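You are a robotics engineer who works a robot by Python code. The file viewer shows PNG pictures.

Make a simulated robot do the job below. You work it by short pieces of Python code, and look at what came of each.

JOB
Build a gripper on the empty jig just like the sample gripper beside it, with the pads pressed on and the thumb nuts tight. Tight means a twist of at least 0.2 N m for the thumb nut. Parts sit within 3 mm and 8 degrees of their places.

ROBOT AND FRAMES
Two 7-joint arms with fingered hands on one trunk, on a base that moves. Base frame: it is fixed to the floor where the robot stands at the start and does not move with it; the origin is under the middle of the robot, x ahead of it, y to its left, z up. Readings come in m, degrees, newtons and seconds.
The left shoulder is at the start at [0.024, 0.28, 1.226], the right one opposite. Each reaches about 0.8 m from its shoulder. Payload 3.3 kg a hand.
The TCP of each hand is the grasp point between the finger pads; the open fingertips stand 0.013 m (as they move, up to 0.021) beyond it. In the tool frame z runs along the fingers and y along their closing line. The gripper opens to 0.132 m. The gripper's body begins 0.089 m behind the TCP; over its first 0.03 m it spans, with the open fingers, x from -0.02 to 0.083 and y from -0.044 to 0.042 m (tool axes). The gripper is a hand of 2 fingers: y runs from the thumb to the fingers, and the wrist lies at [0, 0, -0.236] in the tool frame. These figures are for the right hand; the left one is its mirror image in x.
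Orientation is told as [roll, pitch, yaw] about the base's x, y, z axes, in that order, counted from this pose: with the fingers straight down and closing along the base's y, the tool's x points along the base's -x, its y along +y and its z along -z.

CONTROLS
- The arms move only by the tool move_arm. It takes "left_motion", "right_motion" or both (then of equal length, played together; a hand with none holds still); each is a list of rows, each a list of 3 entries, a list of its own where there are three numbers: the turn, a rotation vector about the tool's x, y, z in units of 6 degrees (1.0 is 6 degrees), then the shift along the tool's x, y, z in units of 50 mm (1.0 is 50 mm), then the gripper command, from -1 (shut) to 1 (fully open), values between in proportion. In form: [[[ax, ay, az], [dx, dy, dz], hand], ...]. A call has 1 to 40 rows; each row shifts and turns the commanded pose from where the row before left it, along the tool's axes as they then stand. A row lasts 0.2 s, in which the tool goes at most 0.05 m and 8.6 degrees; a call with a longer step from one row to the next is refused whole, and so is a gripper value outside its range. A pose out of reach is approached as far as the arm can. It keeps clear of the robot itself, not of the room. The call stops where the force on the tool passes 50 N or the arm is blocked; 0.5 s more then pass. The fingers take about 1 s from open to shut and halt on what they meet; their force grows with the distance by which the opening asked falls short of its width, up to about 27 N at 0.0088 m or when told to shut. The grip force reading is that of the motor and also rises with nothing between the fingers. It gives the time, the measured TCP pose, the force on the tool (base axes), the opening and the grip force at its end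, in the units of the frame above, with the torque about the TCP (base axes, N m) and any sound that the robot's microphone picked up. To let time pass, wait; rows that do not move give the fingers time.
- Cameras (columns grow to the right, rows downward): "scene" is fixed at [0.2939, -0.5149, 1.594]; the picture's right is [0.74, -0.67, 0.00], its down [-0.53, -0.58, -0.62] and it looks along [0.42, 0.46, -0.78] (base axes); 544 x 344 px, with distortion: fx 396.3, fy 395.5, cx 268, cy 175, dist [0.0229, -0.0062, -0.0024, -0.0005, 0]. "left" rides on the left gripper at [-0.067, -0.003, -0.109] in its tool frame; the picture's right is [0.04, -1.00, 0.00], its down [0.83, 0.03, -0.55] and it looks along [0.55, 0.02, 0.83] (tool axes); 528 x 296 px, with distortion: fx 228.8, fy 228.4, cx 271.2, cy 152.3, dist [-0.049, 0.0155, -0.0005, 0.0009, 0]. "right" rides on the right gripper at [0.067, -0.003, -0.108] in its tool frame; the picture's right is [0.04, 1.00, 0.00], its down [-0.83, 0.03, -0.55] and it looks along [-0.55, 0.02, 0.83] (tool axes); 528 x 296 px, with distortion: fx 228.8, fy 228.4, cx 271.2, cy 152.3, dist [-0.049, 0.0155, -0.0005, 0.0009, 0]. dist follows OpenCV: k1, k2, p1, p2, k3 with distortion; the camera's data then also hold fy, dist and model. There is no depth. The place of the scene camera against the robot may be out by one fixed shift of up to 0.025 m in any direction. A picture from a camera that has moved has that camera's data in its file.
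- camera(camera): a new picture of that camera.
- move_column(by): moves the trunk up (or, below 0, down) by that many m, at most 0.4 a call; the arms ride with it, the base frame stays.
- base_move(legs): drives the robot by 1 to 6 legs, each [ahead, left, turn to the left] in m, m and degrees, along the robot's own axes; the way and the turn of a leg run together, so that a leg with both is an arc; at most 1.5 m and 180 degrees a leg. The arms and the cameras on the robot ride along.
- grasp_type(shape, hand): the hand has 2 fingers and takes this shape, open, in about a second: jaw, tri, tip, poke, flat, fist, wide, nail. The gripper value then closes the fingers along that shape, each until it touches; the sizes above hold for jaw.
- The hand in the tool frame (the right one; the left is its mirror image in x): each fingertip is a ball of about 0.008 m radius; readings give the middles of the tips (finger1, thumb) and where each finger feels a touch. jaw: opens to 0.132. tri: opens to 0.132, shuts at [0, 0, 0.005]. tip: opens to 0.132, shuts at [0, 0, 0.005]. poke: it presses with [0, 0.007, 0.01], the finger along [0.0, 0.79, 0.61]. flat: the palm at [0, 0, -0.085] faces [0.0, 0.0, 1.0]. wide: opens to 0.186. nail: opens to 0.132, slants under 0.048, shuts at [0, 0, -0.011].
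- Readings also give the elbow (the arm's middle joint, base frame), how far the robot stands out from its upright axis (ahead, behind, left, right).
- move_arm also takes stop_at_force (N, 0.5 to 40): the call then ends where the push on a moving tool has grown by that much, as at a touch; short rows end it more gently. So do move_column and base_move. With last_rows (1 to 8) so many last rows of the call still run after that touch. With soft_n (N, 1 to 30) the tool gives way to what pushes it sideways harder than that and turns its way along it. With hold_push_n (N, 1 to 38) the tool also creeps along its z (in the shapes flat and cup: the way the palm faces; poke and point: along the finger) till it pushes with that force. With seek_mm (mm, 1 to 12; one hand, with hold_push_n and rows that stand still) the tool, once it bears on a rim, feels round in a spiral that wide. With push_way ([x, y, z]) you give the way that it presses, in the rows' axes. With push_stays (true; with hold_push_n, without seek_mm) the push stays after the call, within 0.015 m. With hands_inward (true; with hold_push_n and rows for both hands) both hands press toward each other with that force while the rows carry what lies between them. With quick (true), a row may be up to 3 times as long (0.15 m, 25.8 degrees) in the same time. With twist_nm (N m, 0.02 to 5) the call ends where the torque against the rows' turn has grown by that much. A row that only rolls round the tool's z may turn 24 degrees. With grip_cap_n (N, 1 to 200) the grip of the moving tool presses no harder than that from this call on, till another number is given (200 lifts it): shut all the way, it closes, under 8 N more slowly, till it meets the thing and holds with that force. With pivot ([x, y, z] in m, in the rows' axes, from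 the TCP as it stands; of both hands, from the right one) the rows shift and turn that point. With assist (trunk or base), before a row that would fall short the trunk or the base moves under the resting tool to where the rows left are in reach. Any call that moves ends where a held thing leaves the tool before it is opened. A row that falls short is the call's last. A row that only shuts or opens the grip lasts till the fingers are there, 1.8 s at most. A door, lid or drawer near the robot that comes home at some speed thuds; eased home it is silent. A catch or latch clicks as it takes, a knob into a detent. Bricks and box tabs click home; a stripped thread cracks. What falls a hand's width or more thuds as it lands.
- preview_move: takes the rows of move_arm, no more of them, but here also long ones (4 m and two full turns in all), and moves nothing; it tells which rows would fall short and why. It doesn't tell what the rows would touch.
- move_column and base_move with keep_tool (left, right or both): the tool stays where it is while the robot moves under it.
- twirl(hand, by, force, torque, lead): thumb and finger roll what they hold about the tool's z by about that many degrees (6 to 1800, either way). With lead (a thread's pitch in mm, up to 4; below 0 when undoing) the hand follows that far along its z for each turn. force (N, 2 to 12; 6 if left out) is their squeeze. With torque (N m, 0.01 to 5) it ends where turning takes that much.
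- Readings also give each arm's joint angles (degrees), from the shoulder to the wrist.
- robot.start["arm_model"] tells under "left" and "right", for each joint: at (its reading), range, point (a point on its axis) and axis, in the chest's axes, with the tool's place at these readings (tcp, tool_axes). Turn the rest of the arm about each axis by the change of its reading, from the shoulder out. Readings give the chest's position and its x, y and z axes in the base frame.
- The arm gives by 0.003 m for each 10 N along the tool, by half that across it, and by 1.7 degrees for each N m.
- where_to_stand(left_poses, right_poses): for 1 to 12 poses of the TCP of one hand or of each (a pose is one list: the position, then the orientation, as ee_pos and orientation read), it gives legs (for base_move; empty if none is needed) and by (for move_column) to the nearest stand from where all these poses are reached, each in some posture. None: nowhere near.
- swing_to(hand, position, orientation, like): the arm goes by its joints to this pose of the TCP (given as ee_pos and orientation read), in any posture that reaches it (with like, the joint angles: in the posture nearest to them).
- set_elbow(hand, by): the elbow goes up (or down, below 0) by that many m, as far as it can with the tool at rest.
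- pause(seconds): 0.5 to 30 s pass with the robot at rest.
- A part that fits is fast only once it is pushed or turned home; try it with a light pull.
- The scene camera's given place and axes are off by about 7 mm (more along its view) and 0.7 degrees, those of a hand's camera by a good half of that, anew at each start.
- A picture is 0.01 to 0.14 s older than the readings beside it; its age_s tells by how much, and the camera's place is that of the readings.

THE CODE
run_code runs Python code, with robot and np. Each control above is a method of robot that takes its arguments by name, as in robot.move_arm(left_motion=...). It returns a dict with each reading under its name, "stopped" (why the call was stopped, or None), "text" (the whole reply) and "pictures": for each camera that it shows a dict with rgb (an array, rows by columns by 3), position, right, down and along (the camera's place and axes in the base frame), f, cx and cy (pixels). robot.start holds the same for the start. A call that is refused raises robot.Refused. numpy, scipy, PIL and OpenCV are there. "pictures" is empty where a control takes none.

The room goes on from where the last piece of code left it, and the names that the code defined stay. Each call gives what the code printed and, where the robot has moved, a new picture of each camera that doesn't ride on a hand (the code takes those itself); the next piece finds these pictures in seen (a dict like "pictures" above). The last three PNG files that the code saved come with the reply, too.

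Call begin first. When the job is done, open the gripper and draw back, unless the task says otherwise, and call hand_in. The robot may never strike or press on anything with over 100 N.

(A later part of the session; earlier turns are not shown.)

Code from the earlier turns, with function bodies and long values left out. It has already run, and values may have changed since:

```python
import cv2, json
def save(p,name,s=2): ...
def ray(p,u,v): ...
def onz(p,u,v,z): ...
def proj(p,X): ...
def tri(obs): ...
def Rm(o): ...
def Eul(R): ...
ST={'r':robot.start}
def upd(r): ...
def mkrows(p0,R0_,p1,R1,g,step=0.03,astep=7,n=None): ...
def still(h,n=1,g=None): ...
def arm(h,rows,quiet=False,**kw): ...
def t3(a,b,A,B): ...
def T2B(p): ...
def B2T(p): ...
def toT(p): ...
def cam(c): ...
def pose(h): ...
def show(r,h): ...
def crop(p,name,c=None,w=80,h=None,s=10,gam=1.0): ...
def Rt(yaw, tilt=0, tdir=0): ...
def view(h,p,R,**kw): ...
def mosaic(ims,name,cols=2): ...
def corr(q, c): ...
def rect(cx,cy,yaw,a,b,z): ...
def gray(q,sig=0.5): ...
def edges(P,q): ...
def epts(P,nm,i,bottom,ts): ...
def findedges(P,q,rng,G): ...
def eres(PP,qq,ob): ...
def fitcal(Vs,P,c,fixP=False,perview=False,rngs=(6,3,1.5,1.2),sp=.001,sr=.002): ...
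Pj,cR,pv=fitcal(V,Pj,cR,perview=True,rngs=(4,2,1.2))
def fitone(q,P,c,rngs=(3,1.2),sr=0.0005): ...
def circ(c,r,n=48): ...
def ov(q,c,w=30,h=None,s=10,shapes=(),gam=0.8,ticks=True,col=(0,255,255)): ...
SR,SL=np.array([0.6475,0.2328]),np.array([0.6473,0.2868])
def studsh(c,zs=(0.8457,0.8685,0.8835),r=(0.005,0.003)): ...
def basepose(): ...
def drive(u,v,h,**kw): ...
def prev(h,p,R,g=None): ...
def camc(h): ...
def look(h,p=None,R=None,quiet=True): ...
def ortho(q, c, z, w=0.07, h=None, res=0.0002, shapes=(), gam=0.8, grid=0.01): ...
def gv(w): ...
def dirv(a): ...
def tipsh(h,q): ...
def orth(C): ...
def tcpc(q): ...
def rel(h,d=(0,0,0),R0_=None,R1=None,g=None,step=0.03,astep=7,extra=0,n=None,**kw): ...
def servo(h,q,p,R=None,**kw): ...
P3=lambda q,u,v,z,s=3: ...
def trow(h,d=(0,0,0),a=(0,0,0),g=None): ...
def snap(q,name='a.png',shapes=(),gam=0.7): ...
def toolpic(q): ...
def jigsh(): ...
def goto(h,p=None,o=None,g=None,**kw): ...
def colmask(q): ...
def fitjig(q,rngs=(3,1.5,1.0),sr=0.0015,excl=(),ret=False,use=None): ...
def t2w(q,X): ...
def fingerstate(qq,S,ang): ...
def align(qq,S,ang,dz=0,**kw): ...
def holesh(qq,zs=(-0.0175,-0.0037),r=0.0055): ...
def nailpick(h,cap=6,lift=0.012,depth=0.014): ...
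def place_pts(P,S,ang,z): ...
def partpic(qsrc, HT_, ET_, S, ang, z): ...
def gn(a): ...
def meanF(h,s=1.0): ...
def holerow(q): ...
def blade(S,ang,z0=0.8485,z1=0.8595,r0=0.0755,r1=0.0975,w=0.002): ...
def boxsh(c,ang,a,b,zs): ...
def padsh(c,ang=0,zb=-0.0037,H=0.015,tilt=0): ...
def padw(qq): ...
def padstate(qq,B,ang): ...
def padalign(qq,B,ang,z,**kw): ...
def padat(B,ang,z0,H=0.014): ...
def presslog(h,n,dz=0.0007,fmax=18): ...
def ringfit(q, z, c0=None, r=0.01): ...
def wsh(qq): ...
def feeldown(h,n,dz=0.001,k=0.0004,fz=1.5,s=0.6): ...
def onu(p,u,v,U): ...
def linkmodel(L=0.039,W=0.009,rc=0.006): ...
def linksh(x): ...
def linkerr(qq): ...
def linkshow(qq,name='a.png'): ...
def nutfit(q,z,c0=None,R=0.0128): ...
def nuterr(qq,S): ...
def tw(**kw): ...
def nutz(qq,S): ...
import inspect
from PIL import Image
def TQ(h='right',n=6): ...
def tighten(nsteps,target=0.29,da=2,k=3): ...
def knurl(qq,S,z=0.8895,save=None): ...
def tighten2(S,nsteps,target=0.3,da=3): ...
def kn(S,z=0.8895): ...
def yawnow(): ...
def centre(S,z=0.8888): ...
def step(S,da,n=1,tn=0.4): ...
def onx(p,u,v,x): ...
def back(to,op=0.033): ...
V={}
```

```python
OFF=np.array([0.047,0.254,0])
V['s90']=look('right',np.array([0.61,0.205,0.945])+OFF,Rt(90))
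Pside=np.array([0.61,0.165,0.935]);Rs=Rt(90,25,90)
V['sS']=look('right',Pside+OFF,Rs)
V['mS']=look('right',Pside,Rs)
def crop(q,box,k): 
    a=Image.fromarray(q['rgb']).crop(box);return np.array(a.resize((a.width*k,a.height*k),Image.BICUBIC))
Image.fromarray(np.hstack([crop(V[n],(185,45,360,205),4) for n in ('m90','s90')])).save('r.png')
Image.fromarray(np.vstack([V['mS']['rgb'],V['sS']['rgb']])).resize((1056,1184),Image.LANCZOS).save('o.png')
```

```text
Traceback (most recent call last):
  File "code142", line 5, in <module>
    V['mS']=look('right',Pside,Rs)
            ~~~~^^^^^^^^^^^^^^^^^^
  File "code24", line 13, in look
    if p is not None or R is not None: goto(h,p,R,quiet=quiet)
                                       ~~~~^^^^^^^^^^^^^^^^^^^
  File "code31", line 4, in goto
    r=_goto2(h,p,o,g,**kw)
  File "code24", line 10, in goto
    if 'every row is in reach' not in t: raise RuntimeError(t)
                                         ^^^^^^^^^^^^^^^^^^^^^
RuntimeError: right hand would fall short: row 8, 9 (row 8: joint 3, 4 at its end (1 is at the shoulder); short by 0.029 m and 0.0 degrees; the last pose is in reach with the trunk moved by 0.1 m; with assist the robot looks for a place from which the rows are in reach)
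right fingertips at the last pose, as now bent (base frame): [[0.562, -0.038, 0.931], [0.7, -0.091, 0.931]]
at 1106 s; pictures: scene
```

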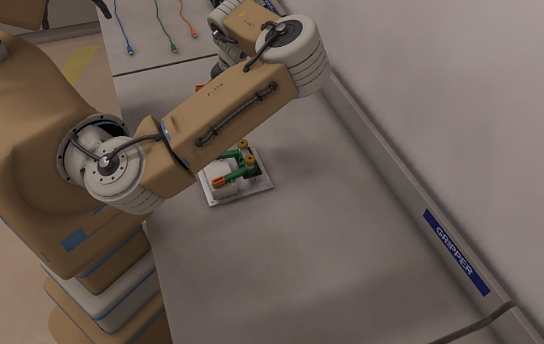

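```python
def crop(q,box,k): 
    a=Image.fromarray(q['rgb']).crop(box);return np.array(a.resize((a.width*k,a.height*k),Image.BICUBIC))
cp=V['sS']['position']-OFF;R=Rt(90,5,90);P=cp-R@np.array([0.067,-0.003,-0.108]);print(P)
goto('right',[0.63,0.25,0.96],Rt(90,5,90),quiet=True)
goto('right',[P[0],P[1],0.95],R,quiet=True)
V['mS']=look('right',P,R)
print(V['mS']['position']-cp)
def vview(q,c,w=0.085,h=0.06,res=0.00025):
    # virtual pinhole view aimed at c
    d=np.array(c)-q['position'];L=np.linalg.norm(d);d/=L;rr=np.cross(d,[0,0,1]);rr/=np.linalg.norm(rr);dn=np.cross(d,rr)
    xs=np.arange(-w,w,res);ys=np.arange(-h,h,res);XX,YY=np.meshgrid(xs,ys)
    X=d*L+XX[...,None]*rr+YY[...,None]*dn
    x,y,zz=X@q['right'],X@q['down'],X@q['along'];x=x/zz;y=y/zz
    k1,k2,p1,p2,k3=q['dist'];r2=x*x+y*y;f=1+k1*r2+k2*r2*r2
    xd=x*f+2*p1*x*y+p2*(r2+2*x*x);yd=y*f+p1*(r2+2*y*y)+2*p2*x*y
    a=cv2.remap(np.asarray(q['rgb']).astype(np.uint8),(xd*q['f']+q['cx']).astype(np.float32),(yd*q['fy']+q['cy']).astype(np.float32),cv2.INTER_CUBIC)
    return ((a/255.)**0.8*255).astype(np.uint8)
C0=np.array([0.61,0.26,0.86])
Image.fromarray(np.hstack([vview(V['m90'],C0,h=0.075),vview(V['s90'],C0+OFF,h=0.075)])).save('r.png')
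Image.fromarray(np.hstack([vview(V['mS'],C0),vview(V['sS'],C0+OFF)])).save('o.png')
```

```text
[0.6088 0.1396 0.9024]
Traceback (most recent call last):
  File "code143", line 5, in <module>
    goto('right',[P[0],P[1],0.95],R,quiet=True)
    ~~~~^^^^^^^^^^^^^^^^^^^^^^^^^^^^^^^^^^^^^^^
  File "code31", line 4, in goto
    r=_goto2(h,p,o,g,**kw)
  File "code24", line 10, in goto
    if 'every row is in reach' not in t: raise RuntimeError(t)
                                         ^^^^^^^^^^^^^^^^^^^^^
RuntimeError: right hand would fall short: row 4 (row 4: joint 4 at its end (1 is at the shoulder); short by 0.018 m and 0.0 degrees; the last pose is in reach with the trunk moved by -0.05 m; with assist the robot looks for a place from which the rows are in reach)
right fingertips at the last pose, as now bent (base frame): [[0.549, -0.063, 0.945], [0.687, -0.116, 0.946]]
at 1107 s; pictures: scene
```

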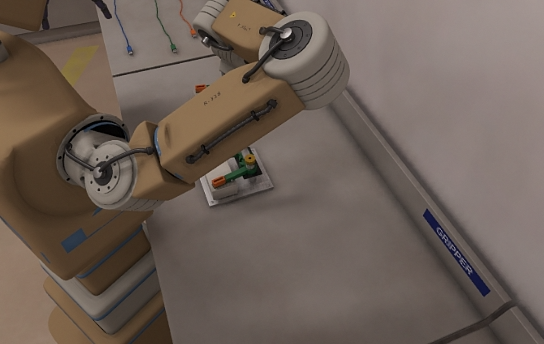

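```python
def vview(q,c,w=0.085,h=0.06,res=0.00025):
    d=np.array(c)-q['position'];L=np.linalg.norm(d);d/=L;rr=np.cross(d,[0,0,1]);rr/=np.linalg.norm(rr);dn=np.cross(d,rr)
    xs=np.arange(-w,w,res);ys=np.arange(-h,h,res);XX,YY=np.meshgrid(xs,ys)
    X=d*L+XX[...,None]*rr+YY[...,None]*dn
    x,y,zz=X@q['right'],X@q['down'],X@q['along'];x=x/zz;y=y/zz
    k1,k2,p1,p2,k3=q['dist'];r2=x*x+y*y;f=1+k1*r2+k2*r2*r2
    xd=x*f+2*p1*x*y+p2*(r2+2*x*x);yd=y*f+p1*(r2+2*y*y)+2*p2*x*y
    a=cv2.remap(np.asarray(q['rgb']).astype(np.uint8),(xd*q['f']+q['cx']).astype(np.float32),(yd*q['fy']+q['cy']).astype(np.float32),cv2.INTER_CUBIC)
    return ((a/255.)**0.8*255).astype(np.uint8)
C0=np.array([0.61,0.26,0.86])
Image.fromarray(np.hstack([vview(V['m90'],C0,h=0.075),vview(V['s90'],C0+OFF,h=0.075)])).save('r.png')
drive(0.14,0.25,30)
goto('right',[P[0],P[1],0.95],R,quiet=True)
V['mS']=look('right',P,R)
print(V['mS']['position']-cp)
Image.fromarray(np.hstack([vview(V['mS'],C0),vview(V['sS'],C0+OFF)])).save('o.png')
```

```text
base [ 0.136  0.249 30.1  ] None {}
[-0.0006  0.0064 -0.0009]
at 1112 s; pictures: scene, r.png, o.png
```

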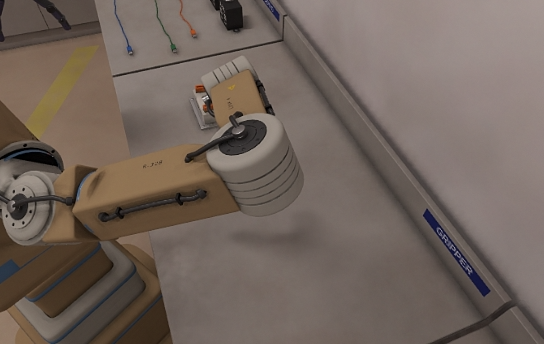

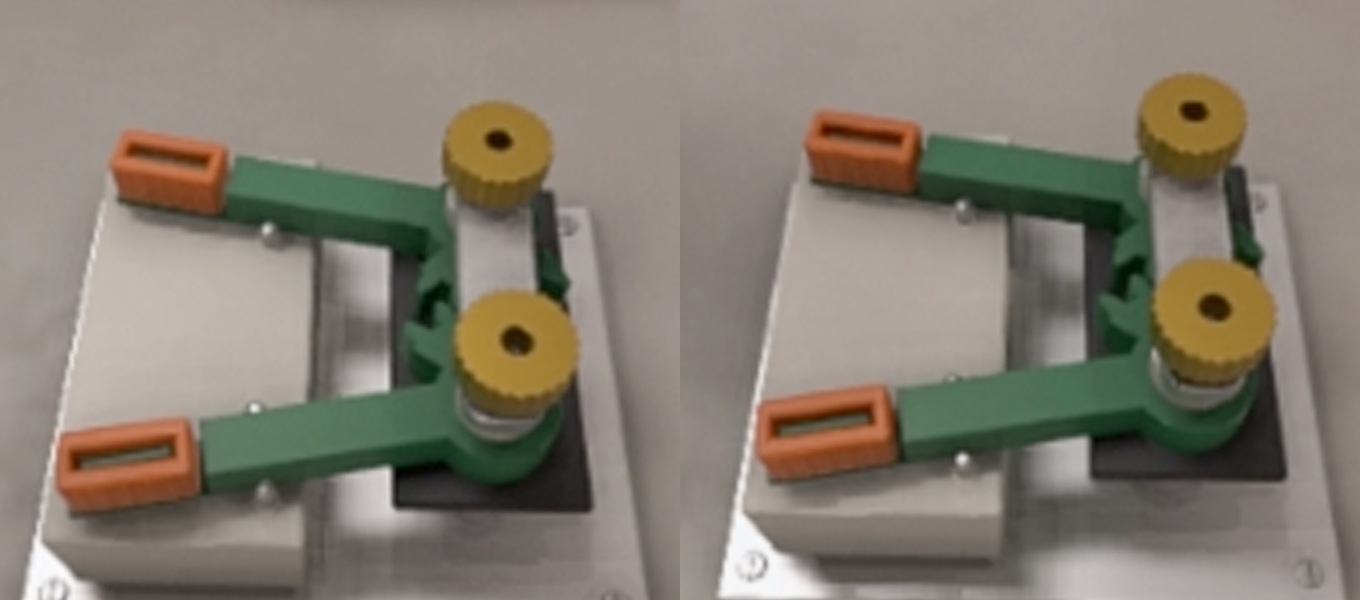

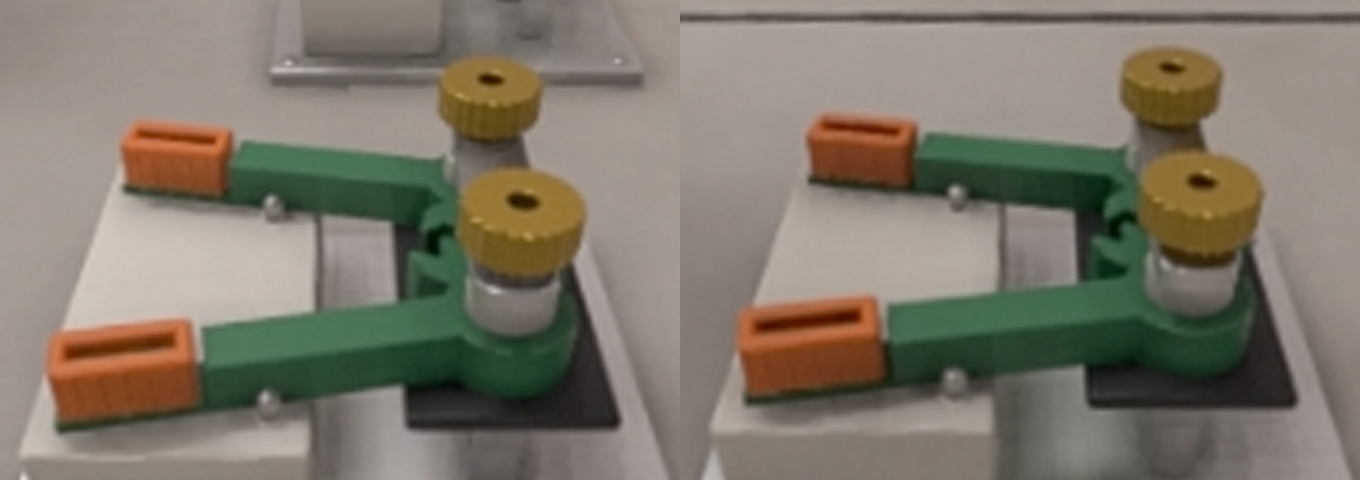

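```python
goto('right',[P[0],P[1]-0.02,1.0],Rt(90),quiet=True)
drive(0.02,0.15,30)
r=ST['r'];show(r,'right');show(r,'left')
try:
    goto('right',[0.45,-0.12,1.05],Rt(60))
except Exception as e: print(e)
s=robot.camera(camera='scene')['pictures']['scene']
Image.fromarray(np.vstack([robot.start['pictures']['scene']['rgb'],s['rgb']])).resize((1088,1376),Image.LANCZOS).save('s.png')
```

```text
base [ 0.019  0.152 30.   ] None {}
t=1115.5 right P [0.4896 0.0226 1.0018] O [ 0.   0.3 90.4] F [-0.5  0.1  0. ] T [ 0.02  0.02 -0.02] open 0.1318 gf 0.0 | stop: None {}
t=1115.5 left P [0.1325 0.565  1.0505] O [ 0.2  0.4 90.9] F [ 0.5 -0.4  0.9] T [-0.03 -0.01  0.01] open 0.1322 gf 0.1 | stop: None {}
right hand would fall short: row 4, 5, 6 (row 4: joint 1, 3, 5 at its end (1 is at the shoulder); short by 0.015 m and 3.0 degrees; another posture of the arm reaches the last pose; with assist the robot looks for a place from which the rows are in reach)
right fingertips at the last pose, as now bent (base frame): [[0.33, -0.218, 1.044], [0.422, -0.334, 1.044]]
at 1116 s; pictures: scene, s.png
```

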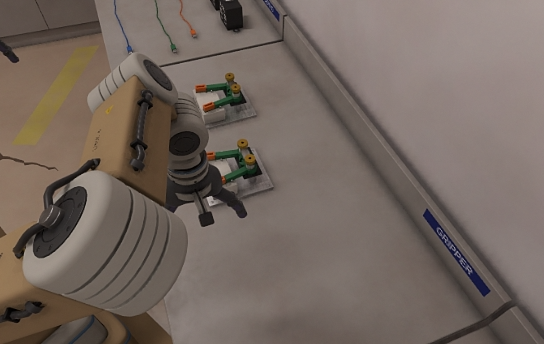

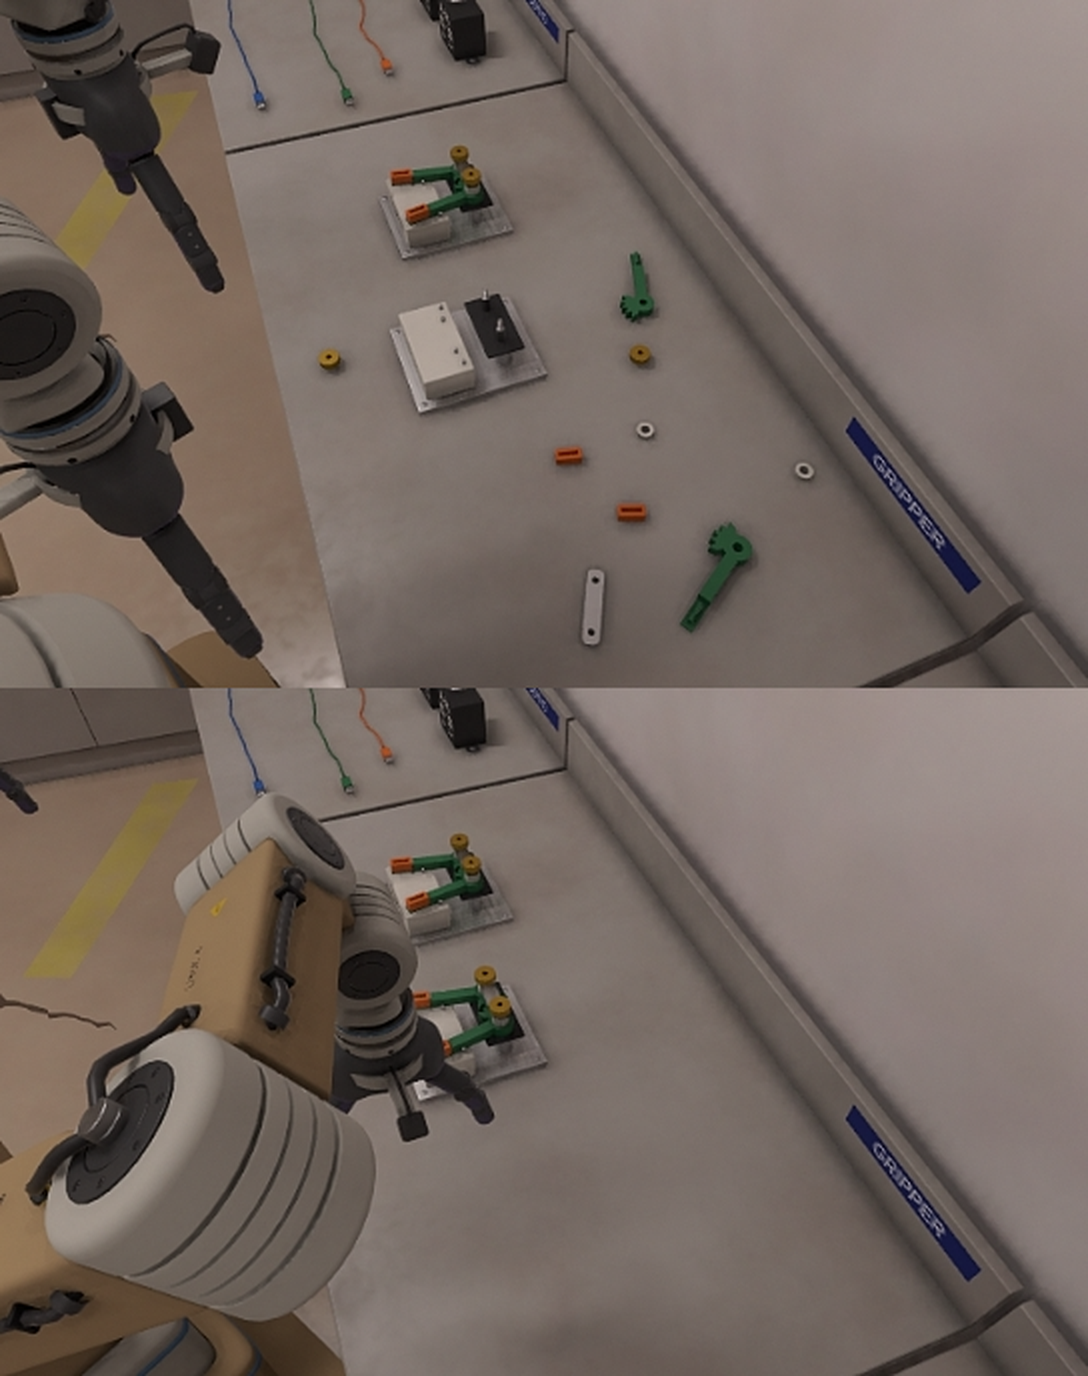

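Request:
hand_in()

```text
Handed in.
```

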